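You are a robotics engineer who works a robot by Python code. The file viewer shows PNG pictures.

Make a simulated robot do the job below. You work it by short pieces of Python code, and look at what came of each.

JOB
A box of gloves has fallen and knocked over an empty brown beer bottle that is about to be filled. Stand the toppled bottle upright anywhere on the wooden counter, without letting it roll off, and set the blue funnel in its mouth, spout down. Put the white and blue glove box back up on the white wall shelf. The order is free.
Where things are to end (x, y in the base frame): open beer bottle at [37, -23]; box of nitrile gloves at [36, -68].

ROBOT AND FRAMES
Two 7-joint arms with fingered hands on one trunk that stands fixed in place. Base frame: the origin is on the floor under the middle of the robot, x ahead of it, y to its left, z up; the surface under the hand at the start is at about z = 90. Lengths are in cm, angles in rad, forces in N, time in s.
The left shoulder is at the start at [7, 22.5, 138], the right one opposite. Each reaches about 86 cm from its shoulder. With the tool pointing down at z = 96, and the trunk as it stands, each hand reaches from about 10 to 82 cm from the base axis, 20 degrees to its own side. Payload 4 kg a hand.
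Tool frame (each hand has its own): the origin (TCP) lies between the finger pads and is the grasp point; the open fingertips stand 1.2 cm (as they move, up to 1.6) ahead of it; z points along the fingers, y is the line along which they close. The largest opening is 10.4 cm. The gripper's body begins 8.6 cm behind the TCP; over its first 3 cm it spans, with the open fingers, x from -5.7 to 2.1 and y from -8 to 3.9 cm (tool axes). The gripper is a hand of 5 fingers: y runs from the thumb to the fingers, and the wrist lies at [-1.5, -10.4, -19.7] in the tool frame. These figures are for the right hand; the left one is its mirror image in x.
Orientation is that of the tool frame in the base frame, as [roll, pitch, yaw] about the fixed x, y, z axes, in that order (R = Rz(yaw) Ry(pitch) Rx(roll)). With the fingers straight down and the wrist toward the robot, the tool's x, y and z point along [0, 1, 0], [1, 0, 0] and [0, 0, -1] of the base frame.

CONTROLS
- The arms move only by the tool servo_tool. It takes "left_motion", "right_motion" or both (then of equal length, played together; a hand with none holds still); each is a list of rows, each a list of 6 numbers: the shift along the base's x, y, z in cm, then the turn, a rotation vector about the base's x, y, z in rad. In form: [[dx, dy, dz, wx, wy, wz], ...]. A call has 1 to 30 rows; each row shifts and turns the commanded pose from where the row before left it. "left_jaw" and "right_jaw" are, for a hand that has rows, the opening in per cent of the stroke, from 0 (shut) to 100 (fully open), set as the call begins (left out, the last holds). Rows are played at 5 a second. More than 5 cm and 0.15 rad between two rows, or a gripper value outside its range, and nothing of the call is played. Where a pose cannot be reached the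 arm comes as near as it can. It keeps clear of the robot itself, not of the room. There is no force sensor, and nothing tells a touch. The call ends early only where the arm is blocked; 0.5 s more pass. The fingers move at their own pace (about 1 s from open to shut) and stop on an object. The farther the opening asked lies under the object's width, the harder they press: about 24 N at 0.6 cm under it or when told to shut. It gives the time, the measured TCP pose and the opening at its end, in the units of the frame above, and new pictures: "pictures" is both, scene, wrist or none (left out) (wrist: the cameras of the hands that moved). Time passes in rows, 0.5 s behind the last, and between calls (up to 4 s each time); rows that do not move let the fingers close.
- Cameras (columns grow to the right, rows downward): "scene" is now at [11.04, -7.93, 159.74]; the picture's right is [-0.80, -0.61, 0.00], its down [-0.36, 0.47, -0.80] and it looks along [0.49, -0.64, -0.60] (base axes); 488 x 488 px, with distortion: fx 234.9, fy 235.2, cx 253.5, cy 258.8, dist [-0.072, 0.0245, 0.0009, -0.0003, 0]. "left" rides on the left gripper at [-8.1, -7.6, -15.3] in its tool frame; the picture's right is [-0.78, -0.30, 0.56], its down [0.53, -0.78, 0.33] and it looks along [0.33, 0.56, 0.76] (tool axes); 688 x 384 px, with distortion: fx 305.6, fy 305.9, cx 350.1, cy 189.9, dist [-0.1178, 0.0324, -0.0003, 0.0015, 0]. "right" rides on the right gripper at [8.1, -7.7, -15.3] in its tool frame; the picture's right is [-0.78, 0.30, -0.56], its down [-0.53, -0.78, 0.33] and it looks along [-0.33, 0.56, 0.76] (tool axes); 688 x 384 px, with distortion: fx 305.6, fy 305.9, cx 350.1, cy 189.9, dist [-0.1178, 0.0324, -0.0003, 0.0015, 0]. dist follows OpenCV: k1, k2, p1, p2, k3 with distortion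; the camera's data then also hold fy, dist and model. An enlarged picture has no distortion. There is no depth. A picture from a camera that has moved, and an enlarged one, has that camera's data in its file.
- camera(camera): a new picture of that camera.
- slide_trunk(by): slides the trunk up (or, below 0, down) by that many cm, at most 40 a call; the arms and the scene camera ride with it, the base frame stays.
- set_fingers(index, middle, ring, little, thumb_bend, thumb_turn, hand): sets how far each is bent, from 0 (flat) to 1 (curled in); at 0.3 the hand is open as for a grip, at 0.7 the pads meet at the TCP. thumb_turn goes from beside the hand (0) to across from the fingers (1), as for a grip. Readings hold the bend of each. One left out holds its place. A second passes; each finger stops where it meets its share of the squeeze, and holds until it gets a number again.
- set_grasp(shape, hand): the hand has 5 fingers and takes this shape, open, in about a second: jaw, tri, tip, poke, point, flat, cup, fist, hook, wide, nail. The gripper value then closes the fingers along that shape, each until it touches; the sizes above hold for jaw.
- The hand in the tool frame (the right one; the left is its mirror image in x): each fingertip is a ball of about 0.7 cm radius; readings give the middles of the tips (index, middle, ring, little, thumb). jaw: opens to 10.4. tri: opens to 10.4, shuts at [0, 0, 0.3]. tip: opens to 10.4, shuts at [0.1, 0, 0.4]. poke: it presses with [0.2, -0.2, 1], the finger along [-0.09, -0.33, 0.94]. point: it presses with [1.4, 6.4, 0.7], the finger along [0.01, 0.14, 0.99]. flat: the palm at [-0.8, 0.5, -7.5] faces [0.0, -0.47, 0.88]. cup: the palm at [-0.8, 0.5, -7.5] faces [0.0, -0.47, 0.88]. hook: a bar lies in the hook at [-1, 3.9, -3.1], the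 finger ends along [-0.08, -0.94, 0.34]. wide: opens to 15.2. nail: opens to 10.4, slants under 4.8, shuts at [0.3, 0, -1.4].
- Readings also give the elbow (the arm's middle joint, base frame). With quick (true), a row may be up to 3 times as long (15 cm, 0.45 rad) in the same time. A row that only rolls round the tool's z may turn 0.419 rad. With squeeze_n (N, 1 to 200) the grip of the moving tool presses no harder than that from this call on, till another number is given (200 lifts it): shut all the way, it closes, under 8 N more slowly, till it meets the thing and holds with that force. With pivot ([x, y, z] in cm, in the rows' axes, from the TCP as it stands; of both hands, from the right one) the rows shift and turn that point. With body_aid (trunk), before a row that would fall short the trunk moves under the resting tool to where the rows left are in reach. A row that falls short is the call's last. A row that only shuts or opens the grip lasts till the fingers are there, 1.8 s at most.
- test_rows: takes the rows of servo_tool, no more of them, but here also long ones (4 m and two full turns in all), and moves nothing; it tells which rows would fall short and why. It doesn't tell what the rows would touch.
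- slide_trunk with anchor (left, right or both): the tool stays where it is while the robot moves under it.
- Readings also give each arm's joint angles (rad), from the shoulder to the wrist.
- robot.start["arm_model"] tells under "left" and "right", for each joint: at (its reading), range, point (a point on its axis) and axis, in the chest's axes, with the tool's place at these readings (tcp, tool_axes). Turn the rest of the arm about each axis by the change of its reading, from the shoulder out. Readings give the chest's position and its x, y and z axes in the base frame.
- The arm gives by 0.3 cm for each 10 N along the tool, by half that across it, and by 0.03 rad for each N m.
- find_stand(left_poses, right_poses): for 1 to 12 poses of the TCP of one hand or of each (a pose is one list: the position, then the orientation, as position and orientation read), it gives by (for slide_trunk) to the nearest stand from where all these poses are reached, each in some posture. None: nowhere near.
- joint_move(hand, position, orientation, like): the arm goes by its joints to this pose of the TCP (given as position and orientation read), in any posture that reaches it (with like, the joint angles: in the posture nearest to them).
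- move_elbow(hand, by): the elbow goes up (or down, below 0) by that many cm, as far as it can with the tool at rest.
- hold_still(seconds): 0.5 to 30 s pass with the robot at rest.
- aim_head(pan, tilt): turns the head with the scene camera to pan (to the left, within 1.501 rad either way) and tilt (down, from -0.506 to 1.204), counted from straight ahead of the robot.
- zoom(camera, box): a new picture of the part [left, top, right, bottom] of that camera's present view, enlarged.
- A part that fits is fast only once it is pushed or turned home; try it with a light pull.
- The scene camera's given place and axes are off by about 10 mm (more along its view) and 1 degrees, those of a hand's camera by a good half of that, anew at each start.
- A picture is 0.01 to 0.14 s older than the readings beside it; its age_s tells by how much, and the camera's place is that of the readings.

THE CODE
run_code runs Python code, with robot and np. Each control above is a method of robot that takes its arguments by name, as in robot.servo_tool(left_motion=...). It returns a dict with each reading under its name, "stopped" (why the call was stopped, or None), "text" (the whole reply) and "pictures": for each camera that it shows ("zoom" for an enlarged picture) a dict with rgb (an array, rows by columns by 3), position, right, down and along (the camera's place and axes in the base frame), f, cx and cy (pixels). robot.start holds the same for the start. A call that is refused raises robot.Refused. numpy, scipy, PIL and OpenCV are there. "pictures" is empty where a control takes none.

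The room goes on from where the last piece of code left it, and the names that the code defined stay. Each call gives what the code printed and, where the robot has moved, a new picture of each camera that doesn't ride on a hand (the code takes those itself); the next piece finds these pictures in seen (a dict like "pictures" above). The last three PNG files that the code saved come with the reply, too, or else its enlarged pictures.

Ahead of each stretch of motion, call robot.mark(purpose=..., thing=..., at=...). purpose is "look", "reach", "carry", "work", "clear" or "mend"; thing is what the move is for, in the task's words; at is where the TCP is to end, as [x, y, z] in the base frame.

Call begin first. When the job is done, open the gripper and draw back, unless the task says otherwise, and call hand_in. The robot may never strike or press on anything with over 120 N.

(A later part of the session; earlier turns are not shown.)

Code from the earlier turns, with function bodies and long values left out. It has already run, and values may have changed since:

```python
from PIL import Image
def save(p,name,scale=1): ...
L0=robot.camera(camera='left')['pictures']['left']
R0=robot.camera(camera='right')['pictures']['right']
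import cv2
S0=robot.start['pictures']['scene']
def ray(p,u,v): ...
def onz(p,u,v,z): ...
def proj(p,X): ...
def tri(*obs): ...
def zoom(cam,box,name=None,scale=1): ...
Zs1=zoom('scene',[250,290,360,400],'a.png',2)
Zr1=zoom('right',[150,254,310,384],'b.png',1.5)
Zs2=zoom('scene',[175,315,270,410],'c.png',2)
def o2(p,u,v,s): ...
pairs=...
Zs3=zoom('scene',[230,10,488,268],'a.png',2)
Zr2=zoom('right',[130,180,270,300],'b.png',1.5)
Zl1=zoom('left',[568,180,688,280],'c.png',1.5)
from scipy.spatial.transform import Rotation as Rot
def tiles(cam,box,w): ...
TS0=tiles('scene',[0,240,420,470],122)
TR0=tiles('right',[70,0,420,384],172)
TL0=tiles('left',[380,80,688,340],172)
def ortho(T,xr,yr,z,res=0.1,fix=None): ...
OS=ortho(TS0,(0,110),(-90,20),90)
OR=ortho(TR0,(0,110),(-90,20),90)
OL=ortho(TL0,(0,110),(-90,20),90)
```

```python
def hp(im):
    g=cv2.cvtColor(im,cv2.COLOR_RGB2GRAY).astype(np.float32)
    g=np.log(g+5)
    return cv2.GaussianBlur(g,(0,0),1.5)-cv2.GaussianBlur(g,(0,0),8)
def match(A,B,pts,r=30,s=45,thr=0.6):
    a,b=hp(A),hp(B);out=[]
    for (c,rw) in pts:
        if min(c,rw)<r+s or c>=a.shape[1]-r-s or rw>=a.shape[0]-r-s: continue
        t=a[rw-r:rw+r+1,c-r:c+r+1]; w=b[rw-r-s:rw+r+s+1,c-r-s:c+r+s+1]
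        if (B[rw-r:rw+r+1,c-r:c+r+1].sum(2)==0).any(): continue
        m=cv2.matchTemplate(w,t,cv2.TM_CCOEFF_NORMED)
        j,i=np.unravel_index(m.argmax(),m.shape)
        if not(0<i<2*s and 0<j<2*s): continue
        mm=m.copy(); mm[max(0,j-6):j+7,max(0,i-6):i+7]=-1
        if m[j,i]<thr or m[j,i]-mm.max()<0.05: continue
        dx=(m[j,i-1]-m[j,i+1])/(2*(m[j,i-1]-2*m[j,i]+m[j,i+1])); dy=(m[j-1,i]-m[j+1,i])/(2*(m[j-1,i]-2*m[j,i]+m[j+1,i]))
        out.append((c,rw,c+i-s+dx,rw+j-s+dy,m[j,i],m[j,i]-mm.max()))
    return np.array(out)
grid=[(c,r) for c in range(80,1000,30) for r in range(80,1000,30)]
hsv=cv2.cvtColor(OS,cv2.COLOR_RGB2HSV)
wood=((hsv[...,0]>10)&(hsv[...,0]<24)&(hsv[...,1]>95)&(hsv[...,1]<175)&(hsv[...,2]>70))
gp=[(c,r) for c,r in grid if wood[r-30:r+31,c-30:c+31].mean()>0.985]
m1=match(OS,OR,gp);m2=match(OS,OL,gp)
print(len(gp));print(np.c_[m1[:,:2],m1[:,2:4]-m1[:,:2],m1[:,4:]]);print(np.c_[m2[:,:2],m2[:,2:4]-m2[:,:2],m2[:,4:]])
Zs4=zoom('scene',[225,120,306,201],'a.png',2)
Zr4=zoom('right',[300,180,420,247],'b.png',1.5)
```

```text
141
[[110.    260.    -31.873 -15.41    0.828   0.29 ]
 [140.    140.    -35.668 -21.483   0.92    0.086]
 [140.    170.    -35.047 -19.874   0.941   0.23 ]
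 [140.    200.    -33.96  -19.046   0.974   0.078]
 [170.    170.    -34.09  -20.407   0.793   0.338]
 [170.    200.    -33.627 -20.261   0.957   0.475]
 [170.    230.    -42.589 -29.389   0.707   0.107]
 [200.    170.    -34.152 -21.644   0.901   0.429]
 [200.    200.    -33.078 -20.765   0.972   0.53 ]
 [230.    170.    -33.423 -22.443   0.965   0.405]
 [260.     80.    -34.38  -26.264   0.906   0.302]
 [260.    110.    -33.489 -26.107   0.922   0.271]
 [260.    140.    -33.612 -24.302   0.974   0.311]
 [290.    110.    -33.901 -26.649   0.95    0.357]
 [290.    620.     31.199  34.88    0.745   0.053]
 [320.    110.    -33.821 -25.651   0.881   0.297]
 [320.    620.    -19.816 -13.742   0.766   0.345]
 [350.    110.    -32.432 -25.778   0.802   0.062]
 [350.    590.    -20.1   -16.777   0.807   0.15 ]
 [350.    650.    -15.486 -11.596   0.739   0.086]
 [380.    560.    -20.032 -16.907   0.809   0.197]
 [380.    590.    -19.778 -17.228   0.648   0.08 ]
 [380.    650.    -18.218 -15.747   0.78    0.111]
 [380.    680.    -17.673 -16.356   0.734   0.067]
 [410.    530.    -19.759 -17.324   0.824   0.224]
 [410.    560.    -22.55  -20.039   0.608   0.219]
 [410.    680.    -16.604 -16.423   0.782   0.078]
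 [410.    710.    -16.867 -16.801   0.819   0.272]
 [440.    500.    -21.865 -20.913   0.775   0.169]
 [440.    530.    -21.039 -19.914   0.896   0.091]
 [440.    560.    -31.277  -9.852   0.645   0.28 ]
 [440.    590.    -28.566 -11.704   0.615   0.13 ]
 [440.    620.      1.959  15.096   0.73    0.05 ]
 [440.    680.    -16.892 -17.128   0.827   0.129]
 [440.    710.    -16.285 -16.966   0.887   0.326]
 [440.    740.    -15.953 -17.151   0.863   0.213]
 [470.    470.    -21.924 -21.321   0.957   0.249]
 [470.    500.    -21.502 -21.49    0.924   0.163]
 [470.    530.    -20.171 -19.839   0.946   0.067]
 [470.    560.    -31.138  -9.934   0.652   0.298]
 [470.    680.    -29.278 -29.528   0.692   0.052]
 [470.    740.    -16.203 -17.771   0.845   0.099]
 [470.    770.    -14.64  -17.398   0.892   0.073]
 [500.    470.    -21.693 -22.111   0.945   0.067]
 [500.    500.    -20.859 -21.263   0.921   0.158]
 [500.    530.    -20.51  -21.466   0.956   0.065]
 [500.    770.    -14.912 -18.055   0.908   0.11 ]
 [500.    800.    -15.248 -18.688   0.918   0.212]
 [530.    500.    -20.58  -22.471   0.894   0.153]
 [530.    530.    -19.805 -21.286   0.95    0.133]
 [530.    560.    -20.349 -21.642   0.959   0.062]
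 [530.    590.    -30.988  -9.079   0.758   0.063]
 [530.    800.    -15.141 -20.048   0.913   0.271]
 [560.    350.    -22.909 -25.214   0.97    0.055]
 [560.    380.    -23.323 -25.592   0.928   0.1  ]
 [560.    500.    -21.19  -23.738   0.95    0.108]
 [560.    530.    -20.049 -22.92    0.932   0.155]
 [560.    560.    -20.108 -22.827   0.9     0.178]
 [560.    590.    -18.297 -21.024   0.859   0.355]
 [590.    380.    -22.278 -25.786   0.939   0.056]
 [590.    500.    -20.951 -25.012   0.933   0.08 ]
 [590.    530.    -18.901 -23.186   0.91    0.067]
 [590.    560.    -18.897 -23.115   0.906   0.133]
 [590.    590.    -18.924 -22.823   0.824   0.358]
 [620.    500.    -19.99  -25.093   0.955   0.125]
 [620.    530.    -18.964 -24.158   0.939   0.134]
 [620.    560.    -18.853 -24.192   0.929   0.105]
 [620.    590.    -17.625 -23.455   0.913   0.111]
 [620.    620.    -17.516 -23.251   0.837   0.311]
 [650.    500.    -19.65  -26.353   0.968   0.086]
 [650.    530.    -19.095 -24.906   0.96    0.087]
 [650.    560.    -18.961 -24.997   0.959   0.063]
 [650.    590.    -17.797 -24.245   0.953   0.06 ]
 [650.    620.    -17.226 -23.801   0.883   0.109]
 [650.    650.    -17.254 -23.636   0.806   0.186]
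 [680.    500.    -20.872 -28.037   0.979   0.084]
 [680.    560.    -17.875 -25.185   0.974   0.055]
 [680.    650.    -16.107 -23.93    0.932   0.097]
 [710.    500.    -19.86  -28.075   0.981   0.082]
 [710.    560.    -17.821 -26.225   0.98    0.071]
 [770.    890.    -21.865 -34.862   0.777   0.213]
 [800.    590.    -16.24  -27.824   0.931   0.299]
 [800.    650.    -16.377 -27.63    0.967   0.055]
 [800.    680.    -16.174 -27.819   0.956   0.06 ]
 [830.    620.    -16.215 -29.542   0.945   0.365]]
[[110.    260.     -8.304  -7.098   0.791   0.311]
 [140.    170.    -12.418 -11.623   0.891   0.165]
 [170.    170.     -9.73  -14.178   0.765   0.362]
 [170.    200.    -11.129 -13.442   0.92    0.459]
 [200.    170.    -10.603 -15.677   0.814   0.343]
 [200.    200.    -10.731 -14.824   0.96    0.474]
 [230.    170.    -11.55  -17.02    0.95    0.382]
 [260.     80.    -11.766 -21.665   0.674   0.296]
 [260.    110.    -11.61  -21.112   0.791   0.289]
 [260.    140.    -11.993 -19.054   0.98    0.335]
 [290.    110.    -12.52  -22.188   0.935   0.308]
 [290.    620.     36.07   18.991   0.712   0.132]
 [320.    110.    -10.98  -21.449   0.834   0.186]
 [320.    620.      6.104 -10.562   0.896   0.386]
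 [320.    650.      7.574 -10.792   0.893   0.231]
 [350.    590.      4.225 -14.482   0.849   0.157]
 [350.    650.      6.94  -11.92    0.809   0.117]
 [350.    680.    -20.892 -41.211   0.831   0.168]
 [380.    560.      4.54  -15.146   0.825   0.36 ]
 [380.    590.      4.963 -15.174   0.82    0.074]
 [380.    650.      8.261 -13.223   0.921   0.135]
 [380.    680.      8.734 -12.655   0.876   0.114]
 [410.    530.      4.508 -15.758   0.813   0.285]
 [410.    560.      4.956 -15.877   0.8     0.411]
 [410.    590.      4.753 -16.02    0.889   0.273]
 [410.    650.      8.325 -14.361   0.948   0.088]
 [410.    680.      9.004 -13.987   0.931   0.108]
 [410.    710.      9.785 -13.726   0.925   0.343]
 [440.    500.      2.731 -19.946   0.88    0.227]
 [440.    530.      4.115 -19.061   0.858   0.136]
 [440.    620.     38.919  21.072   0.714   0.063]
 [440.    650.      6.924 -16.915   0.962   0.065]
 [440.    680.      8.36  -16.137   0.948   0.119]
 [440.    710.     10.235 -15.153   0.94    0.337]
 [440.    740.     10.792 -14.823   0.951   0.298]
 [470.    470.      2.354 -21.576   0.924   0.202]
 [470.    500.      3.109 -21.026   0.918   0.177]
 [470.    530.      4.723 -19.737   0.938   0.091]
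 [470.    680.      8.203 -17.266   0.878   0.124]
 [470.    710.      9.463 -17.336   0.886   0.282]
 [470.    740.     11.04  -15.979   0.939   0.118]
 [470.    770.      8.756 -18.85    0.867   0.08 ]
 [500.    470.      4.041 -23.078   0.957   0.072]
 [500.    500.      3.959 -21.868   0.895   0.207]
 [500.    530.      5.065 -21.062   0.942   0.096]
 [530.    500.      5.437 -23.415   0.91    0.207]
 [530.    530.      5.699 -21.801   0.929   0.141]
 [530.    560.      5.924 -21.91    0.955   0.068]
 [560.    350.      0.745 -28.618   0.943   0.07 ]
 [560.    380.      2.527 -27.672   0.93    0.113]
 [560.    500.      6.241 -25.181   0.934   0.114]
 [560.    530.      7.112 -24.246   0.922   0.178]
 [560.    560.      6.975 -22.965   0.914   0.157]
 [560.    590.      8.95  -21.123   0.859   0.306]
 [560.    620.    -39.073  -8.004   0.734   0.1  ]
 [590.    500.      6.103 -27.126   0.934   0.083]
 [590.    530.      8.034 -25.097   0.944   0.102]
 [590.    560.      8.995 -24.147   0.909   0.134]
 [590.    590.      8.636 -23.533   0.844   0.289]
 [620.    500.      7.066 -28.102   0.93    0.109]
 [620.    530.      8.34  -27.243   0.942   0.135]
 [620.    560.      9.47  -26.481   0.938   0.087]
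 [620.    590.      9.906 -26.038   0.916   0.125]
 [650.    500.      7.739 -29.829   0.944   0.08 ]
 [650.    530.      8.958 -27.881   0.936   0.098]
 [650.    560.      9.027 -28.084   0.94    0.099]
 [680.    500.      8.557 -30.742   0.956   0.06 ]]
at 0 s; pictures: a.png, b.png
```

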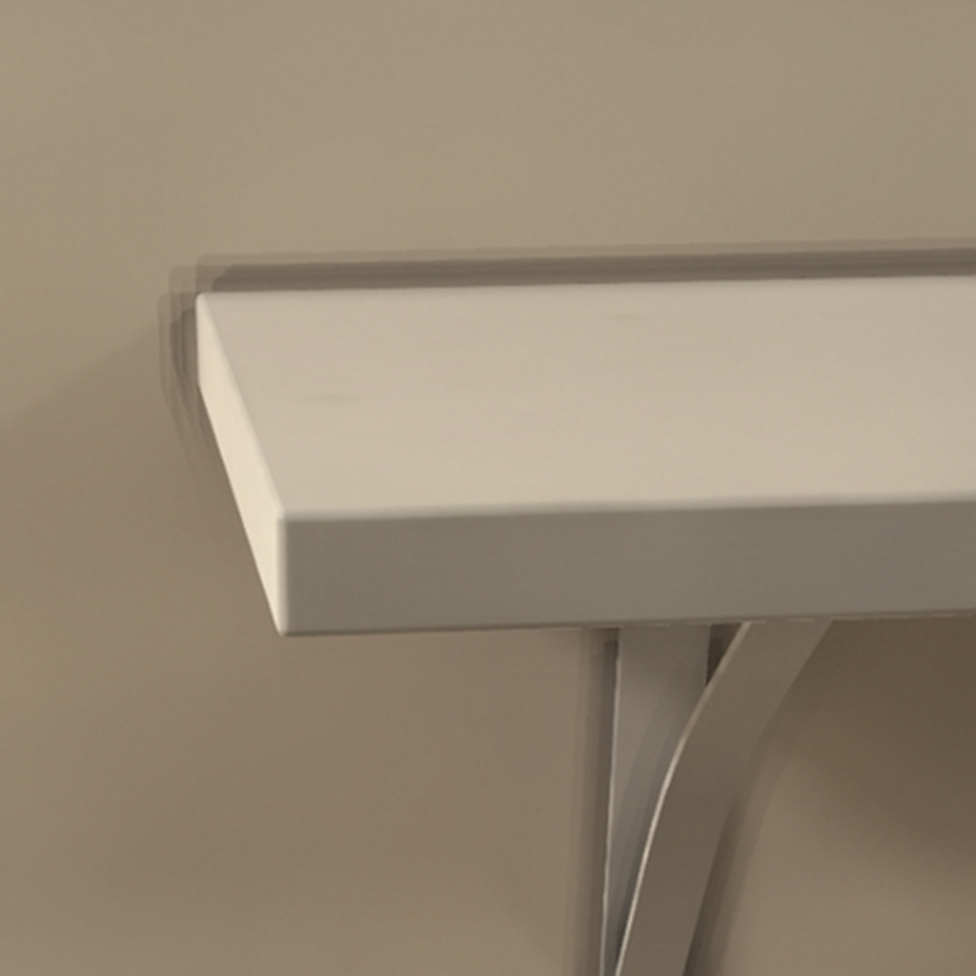

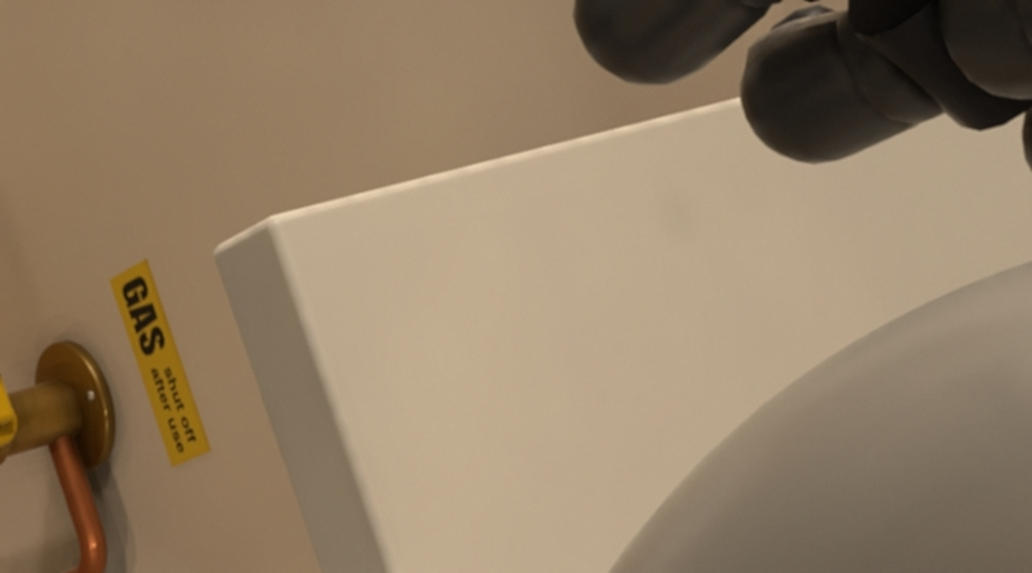

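```python
from scipy.optimize import least_squares
from scipy.sparse import lil_matrix
def Rcam(p):
    R=np.c_[p['right'],p['down'],p['along']].astype(float)
    U,_,Vt=np.linalg.svd(R); return U@Vt
SH={}   # shot -> (cam,pos,R)
OBS=[]  # (pt, shot, dir_cam(3), sigma_rad)
PLANE=set()
def shot(name,cam,p): SH[name]=(cam,np.array(p['position'],float),Rcam(p))
shot('S0','scene',S0);shot('R0','right',R0);shot('L0','left',L0)
def ob_pix(pt,sh,p,u,v,s=1,sig=0.001):
    o,d=ray(*o2(p,u,v,s)); OBS.append((pt,sh,SH[sh][2].T@d,sig))
def ob_ortho(pt,sh,c,r,sig=0.001):
    X=np.array([110-r*.1,20-c*.1,90]);d=X-SH[sh][1];d/=np.linalg.norm(d);OBS.append((pt,sh,SH[sh][2].T@d,sig))
def good(m):
    H,inl=cv2.findHomography(m[:,:2],m[:,2:4],cv2.RANSAC,1.5); return m[(inl.ravel()>0)&(m[:,5]>0.1)]
for m,sh in ((good(m1),'R0'),(good(m2),'L0')):
    for c,r,c2,r2,_,_ in m:
        k=f'w{int(c)}_{int(r)}'
        if k not in PLANE: PLANE.add(k); ob_ortho(k,'S0',c,r)
        ob_ortho(k,sh,c2,r2)
hand={'fA':[(328,138),(294,114),(317,118)],'fB':[(78,372),(48,360),(74,369)],'fC':[(286,586),(262,573),(288,578)],'fD':[(530,358),(506,333),(531,331)],
'loop':[(199,367),(172,352),(195,358)],'loope':[(282,525),(259,510),(284,512)],'g1':[(968,315),(827,366)],'g2':[(1033,381),(887,426)],'g3':[(997,412),(876,441)],'g4':[(934,348),(817,382)],
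'burner':[(453,227),(373,265),(438,288)],'lab1':[(539,656),(498,650),(540,660)]}
for k,v in hand.items():
    for sh,cr in zip(('S0','R0','L0'),v): ob_ortho(k,sh,*cr,sig=0.002)
for k,(a,b) in pairs.items():
    if k=='tab': continue
    ob_pix(k,'S0',Zs1,*a,2,0.0015); ob_pix(k,'R0',Zr1,*b,1.5,0.0015)
for k,(a,b) in {'shelfTop':((283,517),(273,217)),'shelfBot':((283,635),(214,253))}.items():
    ob_pix(k,'S0',Zs4,*a,2,0.001); ob_pix(k,'R0',Zr4,*b,1.5,0.001)
CAL={c:np.zeros(6) for c in ('scene','right','left')}; PTS={}; SHN={}; ZP=[90.]
KNOWN={}  # pt -> (xyz, sigma)
def BA(verbose=True):
    cams=['scene','right','left']; shots=list(SH); pts=sorted({o[0] for o in OBS})
    pi={k:i for i,k in enumerate(pts)}; si={k:i for i,k in enumerate(shots)}
    P0=[]
    for k in pts:
        if k in PTS: P0.append(PTS[k]); continue
        if k in KNOWN: P0.append(KNOWN[k][0]); continue
        A=np.zeros((3,3));b=np.zeros(3)
        for o in OBS:
            if o[0]==k:
                _,pos,R=SH[o[1]];d=R@o[2];M=np.eye(3)-np.outer(d,d);A+=M;b+=M@pos
        if k in PLANE: A[2,2]+=1;b[2]+=90
        P0.append(np.linalg.solve(A,b))
    ns=len(shots)
    x0=np.r_[np.concatenate([CAL[c] for c in cams]),np.zeros(6*ns),ZP[0],np.ravel(P0)]
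    op=np.array([pi[o[0]] for o in OBS]);os_=np.array([si[o[1]] for o in OBS]);od=np.array([o[2] for o in OBS]);sg=np.array([o[3] for o in OBS])
    e1=np.cross(od,[0,1,0.]);e1/=np.linalg.norm(e1,axis=1)[:,None];e2=np.cross(od,e1)
    sc=np.array([cams.index(SH[s][0]) for s in shots]);sp=np.array([SH[s][1] for s in shots]);sR=np.array([SH[s][2] for s in shots])
    pl=np.array([pi[k] for k in pts if k in PLANE]); kn=[k for k in pts if k in KNOWN]
    prior=np.array([[.6,.6,1.0,.012,.012,.012],[.4,.4,.5,.008,.008,.008],[.4,.4,.5,.008,.008,.008]])
    def f(x,raw=False):
        C=x[:18].reshape(3,6);N=x[18:18+6*ns].reshape(ns,6);zp=x[18+6*ns];P=x[19+6*ns:].reshape(-1,3)
        T=C[sc]+N
        pos=sp+np.einsum('nij,nj->ni',sR,T[:,:3]);R=sR@Rot.from_rotvec(T[:,3:]).as_matrix()
        d=np.einsum('nji,nj->ni',R[os_],P[op]-pos[os_]);d/=np.linalg.norm(d,axis=1)[:,None]
        r=np.c_[(d*e1).sum(1),(d*e2).sum(1)]/sg[:,None]
        if raw: return r
        r=r*(1+(r**2).sum(1)/4)[:,None]**-0.25
        kk=[((P[pi[k]]-KNOWN[k][0])/KNOWN[k][1]) for k in kn]
        return np.r_[r.ravel(),(C/prior).ravel(),(N/np.array([.05,.05,.05,.002,.002,.002])).ravel(),(zp-90)/0.5,(P[pl,2]-zp)/0.02,np.ravel(kk)]
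    s=least_squares(f,x0,x_scale='jac',max_nfev=30)
    x=s.x
    for i,c in enumerate(cams): CAL[c]=x[6*i:6*i+6]
    for i,k in enumerate(shots): SHN[k]=x[18+6*i:24+6*i]
    ZP[0]=x[18+6*ns]
    for k in pts: PTS[k]=x[19+6*ns+3*pi[k]:22+6*ns+3*pi[k]]
    cov=np.linalg.inv(s.jac.T@s.jac);sd=np.sqrt(np.diag(cov));r=f(x,True)
    if verbose:
        for i,c in enumerate(cams): print(c,CAL[c],sd[6*i:6*i+6])
        print('plane',ZP[0],sd[18+6*ns],'rms',np.sqrt((r**2).mean()))
        for k in pts:
            if k not in PLANE: print(k,PTS[k].round(2),sd[19+6*ns+3*pi[k]:22+6*ns+3*pi[k]].round(2),np.abs(r[op==pi[k]]).max().round(1))
def fix(p,cam,sh=None):
    T=CAL[cam]+(SHN.get(sh,0) if sh else 0);R=Rcam(p);q=dict(p)
    q['position']=np.array(p['position'])+R@T[:3];R2=R@Rot.from_rotvec(T[3:]).as_matrix()
    q['right'],q['down'],q['along']=R2.T
    return q
BA()
```

```text
scene [-0.219  0.368 -0.044  0.015 -0.023 -0.01 ] [0.309 0.331 0.375 0.004 0.005 0.004]
right [ 0.268  0.085 -0.177 -0.005  0.008 -0.006] [0.344 0.286 0.352 0.004 0.005 0.005]
left [ 0.035  0.075  0.291  0.002 -0.007  0.014] [0.321 0.344 0.312 0.005 0.005 0.005]
plane 90.16645400195249 0.47500459065295525 rms 0.2671104913905125
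N [ 23.14 -39.02  96.89] [0.45 0.46 0.6 ] 0.3
box far stripe [ 33.58 -55.45  96.41] [0.5  0.54 0.61] 0.2
box farR [ 32.02 -56.7   96.59] [0.5  0.55 0.61] 0.1
box near left [ 25.43 -33.81  96.58] [0.45 0.44 0.61] 0.5
box near stripe [ 18.64 -40.3   96.65] [0.45 0.47 0.61] 0.1
box nearR [ 17.36 -41.9   96.52] [0.46 0.47 0.61] 0.2
boxTL_far [ 40.03 -48.33  97.  ] [0.51 0.51 0.6 ] 0.5
burner [ 73.73 -20.55 104.21] [0.63 0.47 0.58] 0.4
fA [ 97.53 -10.97  90.8 ] [0.98 0.58 0.81] 0.1
fB [73.26 13.44 90.46] [0.73 0.59 0.78] 0.2
fC [52.11 -7.77 90.85] [0.55 0.46 0.71] 0.6
fD [ 76.37 -31.94  90.26] [0.74 0.54 0.74] 0.1
g1 [ 62.64 -57.47 109.34] [0.65 0.59 0.6 ] 0.1
g2 [ 57.82 -62.27 109.42] [0.63 0.62 0.6 ] 0.1
g3 [ 57.92 -62.51 106.63] [0.64 0.63 0.63] 0.0
g4 [ 62.85 -57.62 106.54] [0.67 0.61 0.63] 0.0
lab1 [ 43.26 -31.13  95.99] [0.49 0.45 0.64] 1.0
loop [74.25  1.36 90.3 ] [0.72 0.53 0.76] 0.3
loope [58.79 -7.3  89.98] [0.59 0.48 0.72] 0.5
shelfBot [ 43.24 -45.94 145.87] [0.39 0.38 0.3 ] 0.5
shelfTop [ 43.28 -45.96 147.88] [0.38 0.38 0.3 ] 0.6
spout [ 27.19 -66.89 102.86] [0.5  0.59 0.56] 0.0
at 0 s; pictures: none, as the robot has not moved
```

```python
fS=lambda p:fix(p,'scene','S0'); fR=lambda p:fix(p,'right','R0'); fL=lambda p:fix(p,'left','L0')
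def oz(p,u,v,s,z): return onz(*o2(p,u,v,s),z).round(2)
print('mouth',tri(o2(fS(Zs2),84,490,2),o2(fR(Zr2),449,68,1.5),o2(fL(Zl1),268,218,1.5)))
print('base',tri(o2(fS(Zs2),818,422,2),o2(fR(Zr2),540,416,1.5)))
def silh(p,a,b,s):
    o,d1=ray(*o2(p,*a,s));_,d2=ray(*o2(p,*b,s));n=np.cross(d1,d2);return o,n/np.linalg.norm(n)
E=[silh(fS(Zs2),(420,353),(790,319),2),silh(fS(Zs2),(470,563),(810,528),2),silh(fR(Zr2),(545,220),(590,397),1.5),silh(fR(Zr2),(439,258),(487,434),1.5),silh(fL(Zl1),(630,205),(1025,267),1.5),silh(fL(Zl1),(640,367),(1025,445),1.5)]
def fb(x):
    A=np.array([x[0],-28,x[2]]);B=np.array([x[1],-38,x[2]])
    return np.array([abs((P-o)@n)-x[3] for o,n in E for P in (A,B)])
s=least_squares(fb,[45,35,93,3]);print(s.x,s.fun)
print('shelf back',oz(fS(Zs4),200,295,2,147.9),oz(fS(Zs4),970,277,2,147.9),'front',oz(fS(Zs4),970,494,2,147.9),oz(fS(Zs3),970,569,2,147.9),oz(fR(Zr4),385,570,1.5,147.9),'side',oz(fR(Zr4),738,99,1.5,147.9))
print('cyl base',oz(fS(Zs3),772,532,2,148.3),oz(fS(Zs3),717,531,2,148.3))
O1=ortho(TR0,(5,60),(-80,-15),90.2,0.06,fR);O2=ortho(TS0,(5,60),(-80,-15),90.2,0.06,fS)
def gridded(O,xr,yr,res,name,step=5):
    O=O.copy()
    for x in range(xr[0],xr[1]+1,step):
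        r=int(round((xr[1]-x)/res));cv2.line(O,(0,r),(O.shape[1],r),(0,255,0),1);cv2.putText(O,str(x),(2,r-2),0,.5,(255,255,0),1)
    for y in range(yr[0],yr[1]+1,step):
        c=int(round((yr[1]-y)/res));cv2.line(O,(c,0),(c,O.shape[0]),(0,255,0),1);cv2.putText(O,str(y),(c+2,14),0,.5,(255,255,0),1)
    Image.fromarray(O).save(name)
gridded(O1,(5,60),(-80,-15),.06,'a.png');gridded(O2,(5,60),(-80,-15),.06,'b.png')
Zs5=zoom('scene',[296,290,346,340],'c.png',2)
```

```text
mouth (array([ 52.18, -23.72,  93.34]), [0.05, 0.04, 0.04])
base (array([ 36.43, -39.41,  92.91]), [0.04, 0.04])
[47.853 37.748 93.167  2.992] [ 0.06  -0.007  0.007  0.028  0.069 -0.108  0.037 -0.155 -0.021  0.007
  0.055  0.029]
shelf back [ 58.71 -61.45 147.9 ] [ 45.18 -74.66 147.9 ] front [ 34.49 -54.63 147.9 ] [  3.53 -83.47 147.9 ] [ 38.63 -50.29 147.9 ] side [ 51.72 -54.4  147.9 ]
cyl base [ 14.1  -87.64 148.3 ] [ 17.17 -85.81 148.3 ]
at 0 s; pictures: a.png, b.png, c.png
```

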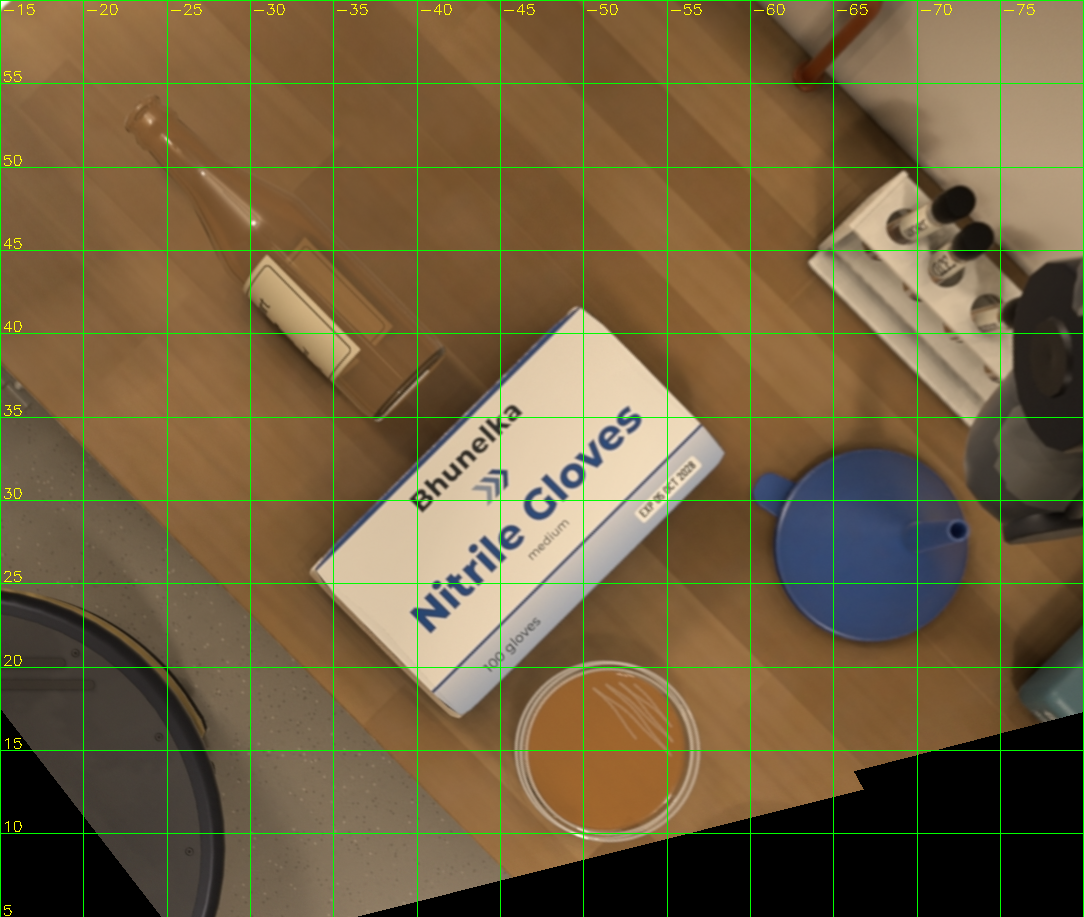

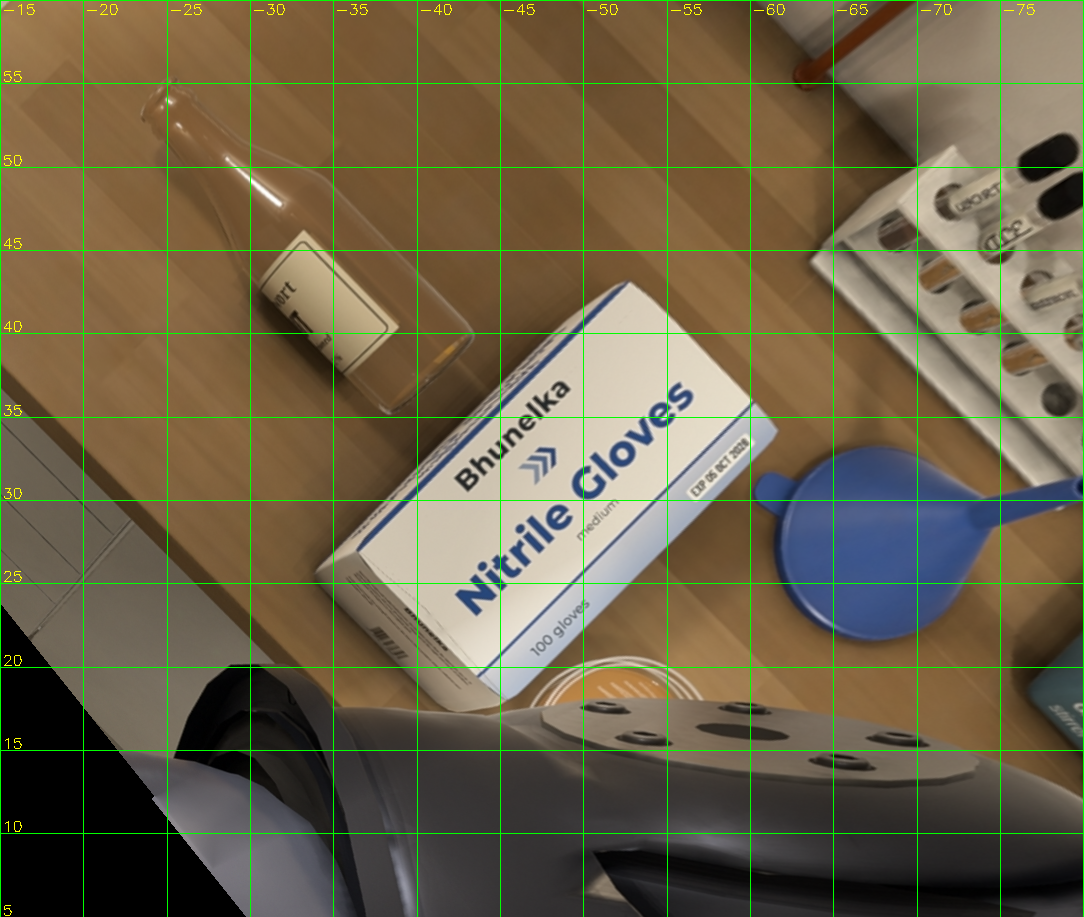

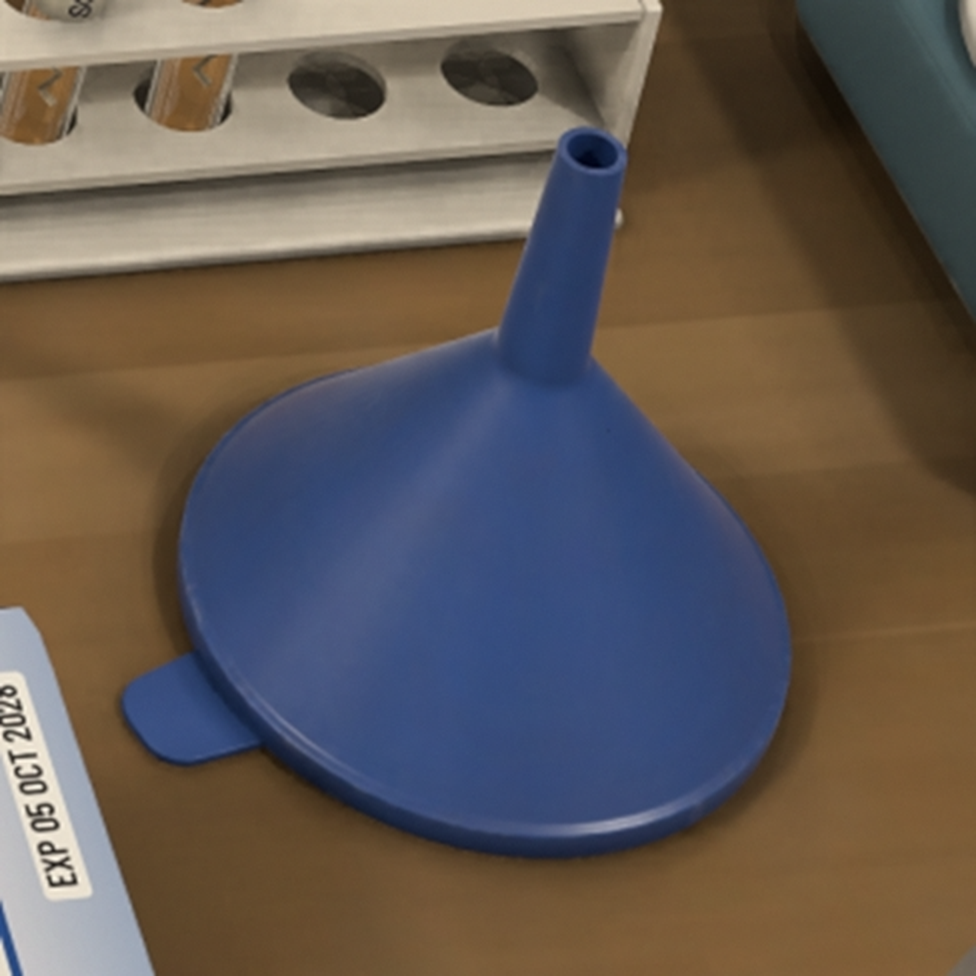

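```python
U=np.array([1,1,0])/2**.5; W=np.array([1,-1,0])/2**.5; Zv=np.array([0,0,1.])
def uw(u,w,z): return u*U+w*W+z*Zv
def touw(P): P=np.array(P); return np.stack([P@U,P@W,P[...,2]],-1).round(2)
AM=robot.start['arm_model']['right']; q0=np.array(AM['at']); rng=np.array(AM['range']); AP=np.array(AM['point']); AX=np.array(AM['axis']); AX/=np.linalg.norm(AX,axis=1)[:,None]
T0p=np.array(AM['tcp']); T0R=np.array(AM['tool_axes']).T
CH=np.array(robot.start['chest position'])
def fk(q,dz=0):
    R=np.eye(3);t=np.zeros(3);pts=[];axs=[]
    for i in range(7):
        pts.append(R@AP[i]+t);axs.append(R@AX[i])
        Ri=Rot.from_rotvec(AX[i]*(q[i]-q0[i])).as_matrix();ti=AP[i]-Ri@AP[i]
        t=R@ti+t;R=R@Ri
    c=CH+[0,0,dz]
    return R@T0p+t+c,R@T0R,np.array(pts)+c,np.array(axs)
def ik(P,R,qi,dz=0,it=60,ref=None):
    q=np.array(qi,float)
    for _ in range(it):
        p,Rr,pts,axs=fk(q,dz)
        e=np.r_[(P-p)/30,Rot.from_matrix(R@Rr.T).as_rotvec()]
        J=np.r_[np.cross(axs,p-pts).T/30,axs.T]
        mid=rng.mean(1);half=(rng[:,1]-rng[:,0])/2
        Jp=J.T@np.linalg.inv(J@J.T+1e-3*np.eye(6))
        g=-((q-mid)/half)**5*0.15
        dq=Jp@e+(np.eye(7)-np.linalg.pinv(J)@J)@g
        dq*=min(1,0.4/np.abs(dq).max());q=np.clip(q+dq,rng[:,0],rng[:,1])
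        if np.abs(dq).max()<2e-3:break
    p,Rr,pts,_=fk(q,dz)
    return q,np.linalg.norm(P-p)+30*np.linalg.norm(Rot.from_matrix(R@Rr.T).as_rotvec()),pts
def frame(z,y):
    z=np.array(z,float);z/=np.linalg.norm(z);y=np.array(y,float);y=y-z*(y@z);y/=np.linalg.norm(y);return np.c_[np.cross(y,z),y,z]
def side(yaw,th,up=True):
    h=np.array([np.cos(np.radians(yaw)),np.sin(np.radians(yaw)),0]);t=np.radians(th)
    return frame(h*np.cos(t)-Zv*np.sin(t),np.cross(h,Zv)*(1 if up else -1))
def allik(P,R,dz=0,n=10):
    rs=np.random.RandomState(0);out=[]
    for _ in range(n):
        q,e,pts=ik(P,R,rng[:,0]+(rng[:,1]-rng[:,0])*(.15+.7*rs.rand(7)),dz)
        if e<0.3 and all(np.abs(q-o[0]).max()>.5 for o in out): out.append((q,pts[3].round(0),pts[5].round(0)))
    return out
print(np.linalg.norm(AP[3]-AP[1]),np.linalg.norm(AP[5]-AP[3]))
C={'boxpick':(uw(-11.65,52.2,94.5),frame(-Zv,U)),'boxplace':(np.array([36,-68,152.3]),frame(-Zv,W)),'botpick':(uw(8,53.6,93),frame(-Zv,W)),
'botplace45':(np.array([37,-23,100.3]),side(45,0)),'botplace70':(np.array([37,-23,100.3]),side(70,0)),'botplace45t':(np.array([37,-23,100.3]),side(45,20))}
for k,(P,R) in C.items():
    print(k)
    for o in allik(P,R): print('   ',o[0].round(2),o[1],o[2])
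# funnel dims
p=fS(Zs5)
F=np.array([27.19,-66.89])
for nm,uv in {'tip':(592,152),'junc front':(545,385),'juncL':(499,345),'juncR':(591,365),'tipL':(556,148),'tipR':(628,157)}.items():
    o,d=ray(*o2(p,*uv,2));t=(F-o[:2])@d[:2]/(d[:2]@d[:2]);X=o+t*d;print(nm,X,np.linalg.norm(X[:2]-F))
```

```text
33.0627116250316 31.06352362498498
boxpick
    [-0.58  0.58  0.65  1.84 -1.78  1.35  1.95] [ -6. -42. 114.] [ 22. -54. 114.]
    [ 1.37  1.77 -2.24  1.84 -0.7   0.39  1.53] [  2. -55. 138.] [ 22. -54. 114.]
    [-0.54  0.53  0.68  1.84  1.33 -1.4  -1.21] [ -6. -40. 113.] [ 22. -54. 114.]
    [-0.47  1.82 -0.72  1.84 -2.58 -0.36 -2.66] [ 11. -55. 143.] [ 22. -54. 114.]
boxplace
    [-0.02  1.86  0.83  1.16  1.24 -1.83  0.32] [  9. -54. 149.] [ 28. -62. 172.]
    [2.4  0.25 1.29 1.16 1.3  1.43 2.33] [ 28. -32. 161.] [ 28. -62. 172.]
    [ 2.54  1.34 -1.49  1.16 -2.17  1.98 -2.9 ] [ 12. -54. 146.] [ 28. -62. 172.]
    [ 0.29  2.09  0.14  1.16  1.65 -1.56  0.36] [  4. -51. 154.] [ 28. -62. 172.]
    [ 2.27  0.29  1.12  1.16 -1.64 -1.57 -0.84] [ 30. -34. 159.] [ 28. -62. 172.]
    [ 0.29  2.09  0.13  1.16 -1.49  1.55 -2.79] [  4. -51. 154.] [ 28. -62. 172.]
botpick
    [ 0.73  1.04 -1.44  2.01  0.29 -1.45  1.99] [ 20. -50. 124.] [ 35. -26. 113.]
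    [-0.13  0.11  0.03  2.01  2.81  1.42 -2.38] [  5. -26. 105.] [ 35. -26. 113.]
    [ 1.09  1.03 -1.88  2.01 -2.77  1.38 -0.97] [ 23. -50. 129.] [ 35. -26. 113.]
    [-0.13  0.13  0.02  2.01 -0.33 -1.42  0.78] [  5. -27. 105.] [ 35. -26. 113.]
botplace45
    [-0.24  1.01 -0.99  1.89  1.46  1.07  0.77] [  4. -50. 119.] [ 16. -30.  99.]
    [-0.33  0.98 -0.87  1.89 -1.73 -1.01 -2.36] [  2. -49. 119.] [ 16. -30.  99.]
    [-0.62 -0.18  0.38  1.89  2.1  -0.65 -0.54] [-10. -17. 110.] [ 16. -30.  99.]
botplace70
    [ 0.03  1.18 -1.2   1.75  1.06  0.92  1.29] [  8. -52. 124.] [ 20. -38.  99.]
    [-0.44 -0.02  0.51  1.75  1.87 -1.11 -0.24] [ -5. -23. 107.] [ 20. -38.  99.]
    [ 0.02  1.17 -1.18  1.75 -2.09 -0.92 -1.85] [  8. -52. 123.] [ 20. -38.  99.]
botplace45t
    [-0.77  0.23  0.09  2.14 -2.31  0.1  -2.41] [-14. -30. 114.] [ 16. -29. 106.]
    [-0.2   1.16 -1.01  2.14  1.91  0.98  0.26] [  5. -52. 123.] [ 16. -29. 106.]
    [ 0.08  1.21 -1.35  2.14 -1.2  -1.1  -2.83] [  9. -53. 124.] [ 16. -29. 106.]
    [-0.75  0.09  0.17  2.14  1.22 -0.23  0.27] [-14. -26. 113.] [ 16. -29. 106.]
tip [ 27.171 -66.895 102.757] 0.019229957751172533
junc front [ 26.992 -66.943  96.815] 0.20538278397420628
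juncL [ 27.904 -66.687  97.487] 0.7419201180270381
juncR [ 26.325 -67.112  97.663] 0.8927343765630443
tipL [ 27.752 -66.731 102.624] 0.5837420362281733
tipR [ 26.588 -67.047 102.878] 0.6220966932311133
at 0 s; pictures: none, as the robot has not moved
```

```python
from scipy.spatial.transform import Slerp
from scipy.interpolate import CubicSpline, PchipInterpolator
def Rof(r): return Rot.from_euler('xyz',r['right_orientation']).as_matrix()
CMD=[np.array(robot.start['right_position'],float),Rof(robot.start)]
LAST=[robot.start]
def plan(wps,start=None,v=4.2,w=0.13,ease=True,n=None):
    """smooth path through waypoints [(P,R)...] -> list of poses"""
    P0,R0_=start if start is not None else CMD
    Ps=[np.array(P0,float)]+[np.array(p,float) for p,_ in wps];Rs=[R0_]
    for _,R in wps: Rs.append(Rs[-1] if R is None else R)
    Rs=Rot.from_matrix(np.array(Rs))
    d=[max(np.linalg.norm(Ps[i+1]-Ps[i])/v,(Rs[i+1]*Rs[i].inv()).magnitude()/w,1e-3) for i in range(len(wps))]
    t=np.r_[0,np.cumsum(d)]
    f=PchipInterpolator(t,np.array(Ps)) if len(wps)>1 else (lambda s: Ps[0]+np.outer(s/t[-1],Ps[1]-Ps[0]))
    sl=Slerp(t,Rs)
    s=np.linspace(0,t[-1],600);PP=f(s);RR=sl(s)
    ds=np.maximum(np.linalg.norm(np.diff(PP,axis=0),axis=1)/v,(RR[1:]*RR[:-1].inv()).magnitude()/w)
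    L=np.r_[0,np.cumsum(ds+1e-9)]
    N=n or int(np.ceil(L[-1]+(1.4 if ease else 0)))
    wt=np.ones(N)
    if ease and N>=3:
        wt[0]=.6;wt[-1]=.4
        if N>=5: wt[-2]=.8
    k=np.clip(np.interp(np.cumsum(wt)/wt.sum()*L[-1],L,s),0,t[-1])
    return list(zip(f(k),sl(k).as_matrix()))
def rows_of(poses,start=None):
    P,R=start if start is not None else CMD;rows=[]
    for p,r in poses:
        rows.append([float(x) for x in np.r_[p-P,Rot.from_matrix(r@R.T).as_rotvec()]]);P,R=p,r
    return rows
def show(r):
    print('t',r['time_s'],'stopped',r['stopped'],'P',r['right_position'],'uw',touw(r['right_position']),'err',(np.array(r['right_position'])-CMD[0]).round(2),Rot.from_matrix(Rof(r)@CMD[1].T).as_rotvec().round(3),'gap',r['right_finger_gap'])
    print(' q',r['right_joint angles'],'elbow',r['right_elbow'],'chest z',r['chest position'][2] if 'chest position' in r else None,'bend',r['right_bend'],'tips',r['right_fingertips'])
def play(poses,**kw):
    rows=rows_of(poses)
    r=robot.servo_tool(right_motion=rows,**kw);LAST[0]=r
    CMD[0],CMD[1]=np.array(poses[-1][0]),poses[-1][1]
    show(r)
    if r['stopped']: print(r['text'])
    return r
def test(poses):
    r=robot.test_rows(right_motion=rows_of(poses));print(r['text'])
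Rb=frame(-Zv,U);Rs_=frame(-Zv,W)
pre=uw(-11.65,51.7,105)
ps=plan([(uw(-11.3,51.2,118),Rb),(pre,Rb)]);print(len(ps));test(ps)
wp=[(pre,Rb),(uw(-11.65,51.7,94.5),Rb),(uw(-12,50,110),Rb),(uw(-20,50,156),Rs_),(uw(-22.6,73.5,156),Rs_),(uw(-22.6,73.5,152),Rs_),(uw(-22.6,73.5,160),Rs_),(uw(-15,50,160),Rs_),(uw(8,53.6,105),Rs_),(uw(8,53.6,93),Rs_),(uw(8,50,104),Rs_),(np.array([37,-23,101]),side(45,0))]
test(wp)
```

```text
17
every row is in reach
right fingertips at the last pose, as now bent (base frame): [[31.9, -40.4, 104.7], [33.2, -41.5, 104.6], [34.4, -42.7, 105.0], [35.3, -43.9, 106.9], [24.1, -49.1, 104.8]]
right hand would fall short: row 10, 11, 12 (row 10: joint 1, 2 at its end (1 is at the shoulder); short by 6.8 cm and 0.0 rad; another posture of the arm reaches the last pose; with body_aid the robot looks for a place from which the rows are in reach)
right fingertips at the last pose, as now bent (base frame): [[41.2, -27.0, 101.6], [41.4, -27.0, 99.9], [41.1, -27.3, 98.2], [39.6, -28.5, 96.7], [32.9, -18.8, 101.0]]
at 0 s; pictures: scene
```

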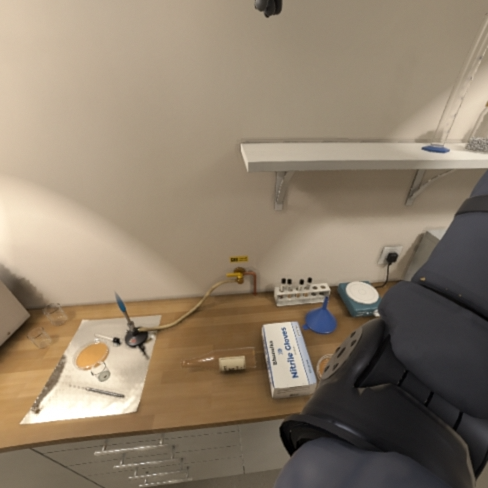

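```python
def T(wp,name=''):
    try:
        r=robot.test_rows(right_motion=rows_of(wp));print(name,'->',r['text'].split('\nright fingertips')[0])
    except robot.Refused as e: print(name,'refused',e)
BOT=np.array([37,-23,0.])
FP=np.array([27.19,-66.89,99.0])
def funnel_seq(yp,yq,th,up):
    Ra=side(yp,th,up);Rz_=side(yq,-th,not up)
    return Ra,Rz_
box=[(pre,Rb),(uw(-11.65,51.7,94.5),Rb),(uw(-12,50,110),Rb),(uw(-20,50,156),Rs_),(uw(-22.6,73.5,156),Rs_),(uw(-22.6,73.5,152),Rs_),(uw(-22.6,72,158),Rs_),(uw(-22.6,52,158),Rs_)]
bot=[(uw(8,53.6,105),Rs_),(uw(8,53.6,93),Rs_),(uw(8,50,104),Rs_),(np.array([37,-23,101]),side(45,0))]
T(bot,'bottle first')
T(bot+[(np.array([30,-30,104]),side(45,0))]+box,'bottle, box')
T(box+[(uw(-22,52,120),Rs_)]+bot,'box, down, bottle')
T(box+[(uw(-22,52,125),Rb)]+bot,'box, down Rb, bottle')
T(box+[(uw(-22,52,125),frame(-Zv,[1,0,0]))]+bot,'box, down x, bottle')
T(box+[(uw(-12,50,125),frame(-Zv,[1,0,0]))]+bot,'box, down x2, bottle')
T(box+[(uw(-12,50,125),Rb)]+bot,'box, down Rb2, bottle')
for up in (True,False):
    for yp in (-90,-65,-45,-20):
        print('pick',up,yp)
        for o in allik(FP,side(yp,20,up),n=8): print('   ',o[0].round(2),o[1],o[2])
    for yq in (-20,10,45):
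        print('place',not up,yq)
        for o in allik(BOT+[0,0,114.5],side(yq,-20,not up),n=8): print('   ',o[0].round(2),o[1],o[2])
```

```text
bottle first -> right hand would fall short: row 2, 3, 4 (row 2: joint 1, 2 at its end (1 is at the shoulder); short by 6.6 cm and 0.0 rad; another posture of the arm reaches the last pose; with body_aid the robot looks for a place from which the rows are in reach)
bottle, box -> right hand would fall short: row 2, 3, 4, 5, 9, 10, 11, 12, 13 (row 2: joint 1, 2 at its end (1 is at the shoulder); short by 6.6 cm and 0.0 rad; another posture of the arm reaches the last pose; with body_aid the robot looks for a place from which the rows are in reach)
box, down, bottle -> right hand would fall short: row 10, 11 (row 10: joint 4 at its end (1 is at the shoulder); short by 31.9 cm and 0.0 rad; another posture of the arm reaches the last pose; with body_aid the robot looks for a place from which the rows are in reach)
box, down Rb, bottle -> every row is in reach
box, down x, bottle -> right hand would fall short: row 10 (row 10: joint 4 at its end (1 is at the shoulder); short by 20.4 cm and 0.436 rad; another posture of the arm reaches the last pose; with body_aid the robot looks for a place from which the rows are in reach)
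box, down x2, bottle -> right hand would fall short: row 10, 11 (row 10: joint 4 at its end (1 is at the shoulder); short by 24.4 cm and 0.681 rad; another posture of the arm reaches the last pose; with body_aid the robot looks for a place from which the rows are in reach)
box, down Rb2, bottle -> every row is in reach
pick True -90
    [ 0.84 -0.15  1.72  1.38  0.76  0.8  -0.01] [ 31. -20. 116.] [ 38. -48. 104.]
    [ 0.25  0.03  0.85  1.38  1.68  1.41 -0.26] [ 17. -25. 106.] [ 38. -48. 104.]
    [ 0.32 -0.02  0.95  1.38 -1.56 -1.33  2.88] [ 18. -24. 107.] [ 38. -48. 104.]
    [ 0.9   1.16 -1.81  1.38  0.83 -1.88 -2.16] [ 18. -52. 128.] [ 38. -48. 104.]
pick True -65
    [ 0.86 -0.24  1.92  1.67  0.21  0.12  0.4 ] [ 31. -17. 116.] [ 29. -45. 104.]
    [-0.16  0.09  0.64  1.67  2.05  1.21 -0.36] [  4. -27. 105.] [ 29. -45. 104.]
    [ 0.98 -0.18  2.07  1.67 -0.89  0.17  1.39] [ 34. -18. 119.] [ 29. -45. 104.]
    [ 0.51  1.32 -1.5   1.67  0.34 -1.8  -2.24] [ 12. -54. 129.] [ 29. -45. 104.]
    [ 0.72 -0.27  1.76  1.67  1.05  0.21 -0.33] [ 28. -16. 113.] [ 29. -45. 104.]
    [ 0.19 -0.2   1.11  1.67 -1.41 -0.75  2.6 ] [ 14. -18. 106.] [ 29. -45. 104.]
    [-0.01  1.26 -0.85  1.67  0.16 -1.84 -2.4 ] [  8. -53. 126.] [ 29. -45. 104.]
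pick True -45
    [ 0.42 -0.28  1.6   1.78  0.07 -0.23  0.85] [ 20. -15. 108.] [ 21. -46. 104.]
    [-0.55  0.37  0.45  1.78  2.34  1.11 -0.17] [ -7. -35. 111.] [ 21. -46. 104.]
    [ 0.28  1.43 -1.44  1.78 -0.01 -1.63 -2.21] [  9. -55. 132.] [ 21. -46. 104.]
    [ 0.66 -0.24  1.87  1.78  0.71 -0.33 -0.  ] [ 27. -16. 112.] [ 21. -46. 104.]
    [-0.33  1.37 -0.74  1.78 -0.1  -1.62 -2.34] [  6. -55. 130.] [ 21. -46. 104.]
pick True -20
    [-0.31 -0.03  1.07  1.75  0.34 -0.28  1.27] [ -2. -23. 106.] [ 13. -51. 104.]
    [-0.3   1.52 -1.08  1.75  2.66  1.39  1.07] [  7. -55. 134.] [ 13. -51. 104.]
    [ 0.18 -0.15  1.58  1.75  0.87 -0.63  0.23] [ 13. -20. 106.] [ 13. -51. 104.]
    [ 0.1   1.53 -1.5   1.75 -0.47 -1.4  -2.05] [  8. -55. 135.] [ 13. -51. 104.]
    [-0.19 -0.08  1.2   1.75 -2.51  0.35 -2.29] [  2. -22. 105.] [ 13. -51. 104.]
place False -20
    [-0.8   0.02  0.13  2.29 -0.75  0.54 -0.89] [-15. -23. 113.] [ 16. -26. 109.]
    [-0.81  0.36 -0.05  2.29  0.07  0.41 -1.64] [-14. -34. 115.] [ 16. -26. 109.]
    [-0.23  1.15 -0.98  2.29 -1.83 -1.09  0.44] [  5. -52. 123.] [ 16. -26. 109.]
place False 10
    [-0.6   0.14  0.41  2.13 -0.95  1.12 -0.31] [-10. -28. 110.] [ 20. -37. 109.]
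    [-0.67  0.32  0.3   2.13  2.38 -0.96  2.67] [-11. -34. 112.] [ 20. -37. 109.]
    [-0.64  1.24 -0.34  2.13  0.6   0.87 -1.73] [  2. -54. 128.] [ 20. -37. 109.]
    [-0.1   1.41 -1.01  2.13 -2.31 -1.01  1.2 ] [  7. -55. 131.] [ 20. -37. 109.]
place False 45
    [-0.35  0.67  0.16  1.8  -0.6   1.47 -0.33] [  0. -43. 113.] [ 31. -44. 109.]
    [-0.37  0.77  0.08  1.8   2.63 -1.41  2.72] [  0. -46. 115.] [ 31. -44. 109.]
    [ 0.23  1.36 -1.04  1.8   0.17  1.29 -1.1 ] [ 10. -54. 130.] [ 31. -44. 109.]
pick False -90
    [ 0.15 -0.19  1.42  1.85 -2.38  0.67  0.8 ] [ 12. -18. 106.] [ 17. -49. 107.]
    [-0.55  0.21  0.72  1.85  2.79  0.38  2.68] [ -8. -31. 110.] [ 17. -49. 107.]
    [ 1.23  0.3   2.49  1.85  0.4  -1.46  2.75] [ 36. -33. 126.] [ 17. -49. 107.]
    [-0.3  -0.01  0.97  1.85  0.33 -0.38 -1.45] [ -1. -24. 106.] [ 17. -49. 107.]
    [-0.7   0.4   0.57  1.85 -0.65 -0.51  0.07] [-11. -36. 114.] [ 17. -49. 107.]
pick False -65
    [-0.27  0.05  1.22  1.72 -1.79  0.81  0.64] [ -1. -26. 106.] [ 10. -55. 107.]
    [ 1.15  0.57  2.52  1.72 -0.05 -1.88  2.58] [ 31. -41. 125.] [ 10. -55. 107.]
    [-0.92  0.53  0.64  1.72  0.61  0.11 -1.09] [-14. -40. 120.] [ 10. -55. 107.]
    [-0.31  0.06  1.19  1.72  1.38 -0.77 -2.49] [ -2. -26. 106.] [ 10. -55. 107.]
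    [-1.01  0.63  0.58  1.72 -1.93 -0.22  1.55] [-14. -43. 123.] [ 10. -55. 107.]
pick False -45
    [-0.34  0.24  1.25  1.5  -1.5   1.14  0.39] [ -3. -32. 108.] [  7. -62. 107.]
    [ 2.18  2.5  -2.45  1.5  -0.26  0.56 -0.23] [-13. -43. 122.] [  7. -62. 107.]
    [-0.92  0.6   0.73  1.5  -0.41  0.57 -0.13] [-13. -42. 121.] [  7. -62. 107.]
    [-0.26  0.21  1.33  1.5   1.55 -1.23 -2.75] [ -1. -31. 107.] [  7. -62. 107.]
pick False -20
    [-0.46  0.58  1.08  1.08 -1.15  1.46  0.08] [ -4. -42. 114.] [  7. -71. 107.]
    [ 2.45  2.43 -2.32  1.08 -0.73  1.26 -0.06] [ -7. -45. 119.] [  7. -71. 107.]
    [-0.74  0.75  0.76  1.08 -0.63  1.23 -0.11] [ -8. -46. 120.] [  7. -71. 107.]
    [-0.49  1.51 -1.05  1.08 -2.02 -1.44  2.22] [  6. -55. 134.] [  7. -71. 107.]
place True -20
    [-0.37  0.03 -0.54  1.97  1.13  1.52  0.17] [ -3. -22. 107.] [ 24.  -7. 106.]
    [-0.45 -0.13 -0.42  1.97 -2.14 -1.36 -2.88] [ -6. -18. 108.] [ 24.  -7. 106.]
place True 10
    [-0.46  0.5  -0.64  2.15  1.34  1.31  0.37] [ -5. -37. 111.] [ 17. -16. 106.]
    [-0.5   0.45 -0.58  2.15 -1.83 -1.25 -2.75] [ -6. -36. 111.] [ 17. -16. 106.]
place True 45
    [-0.28  1.12 -0.88  2.17  1.4   1.21  0.89] [  4. -52. 122.] [ 17. -28. 106.]
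    [-0.58  0.93 -0.49  2.17 -1.89 -0.97 -2.19] [ -3. -48. 120.] [ 17. -28. 106.]
at 0 s; pictures: scene
```

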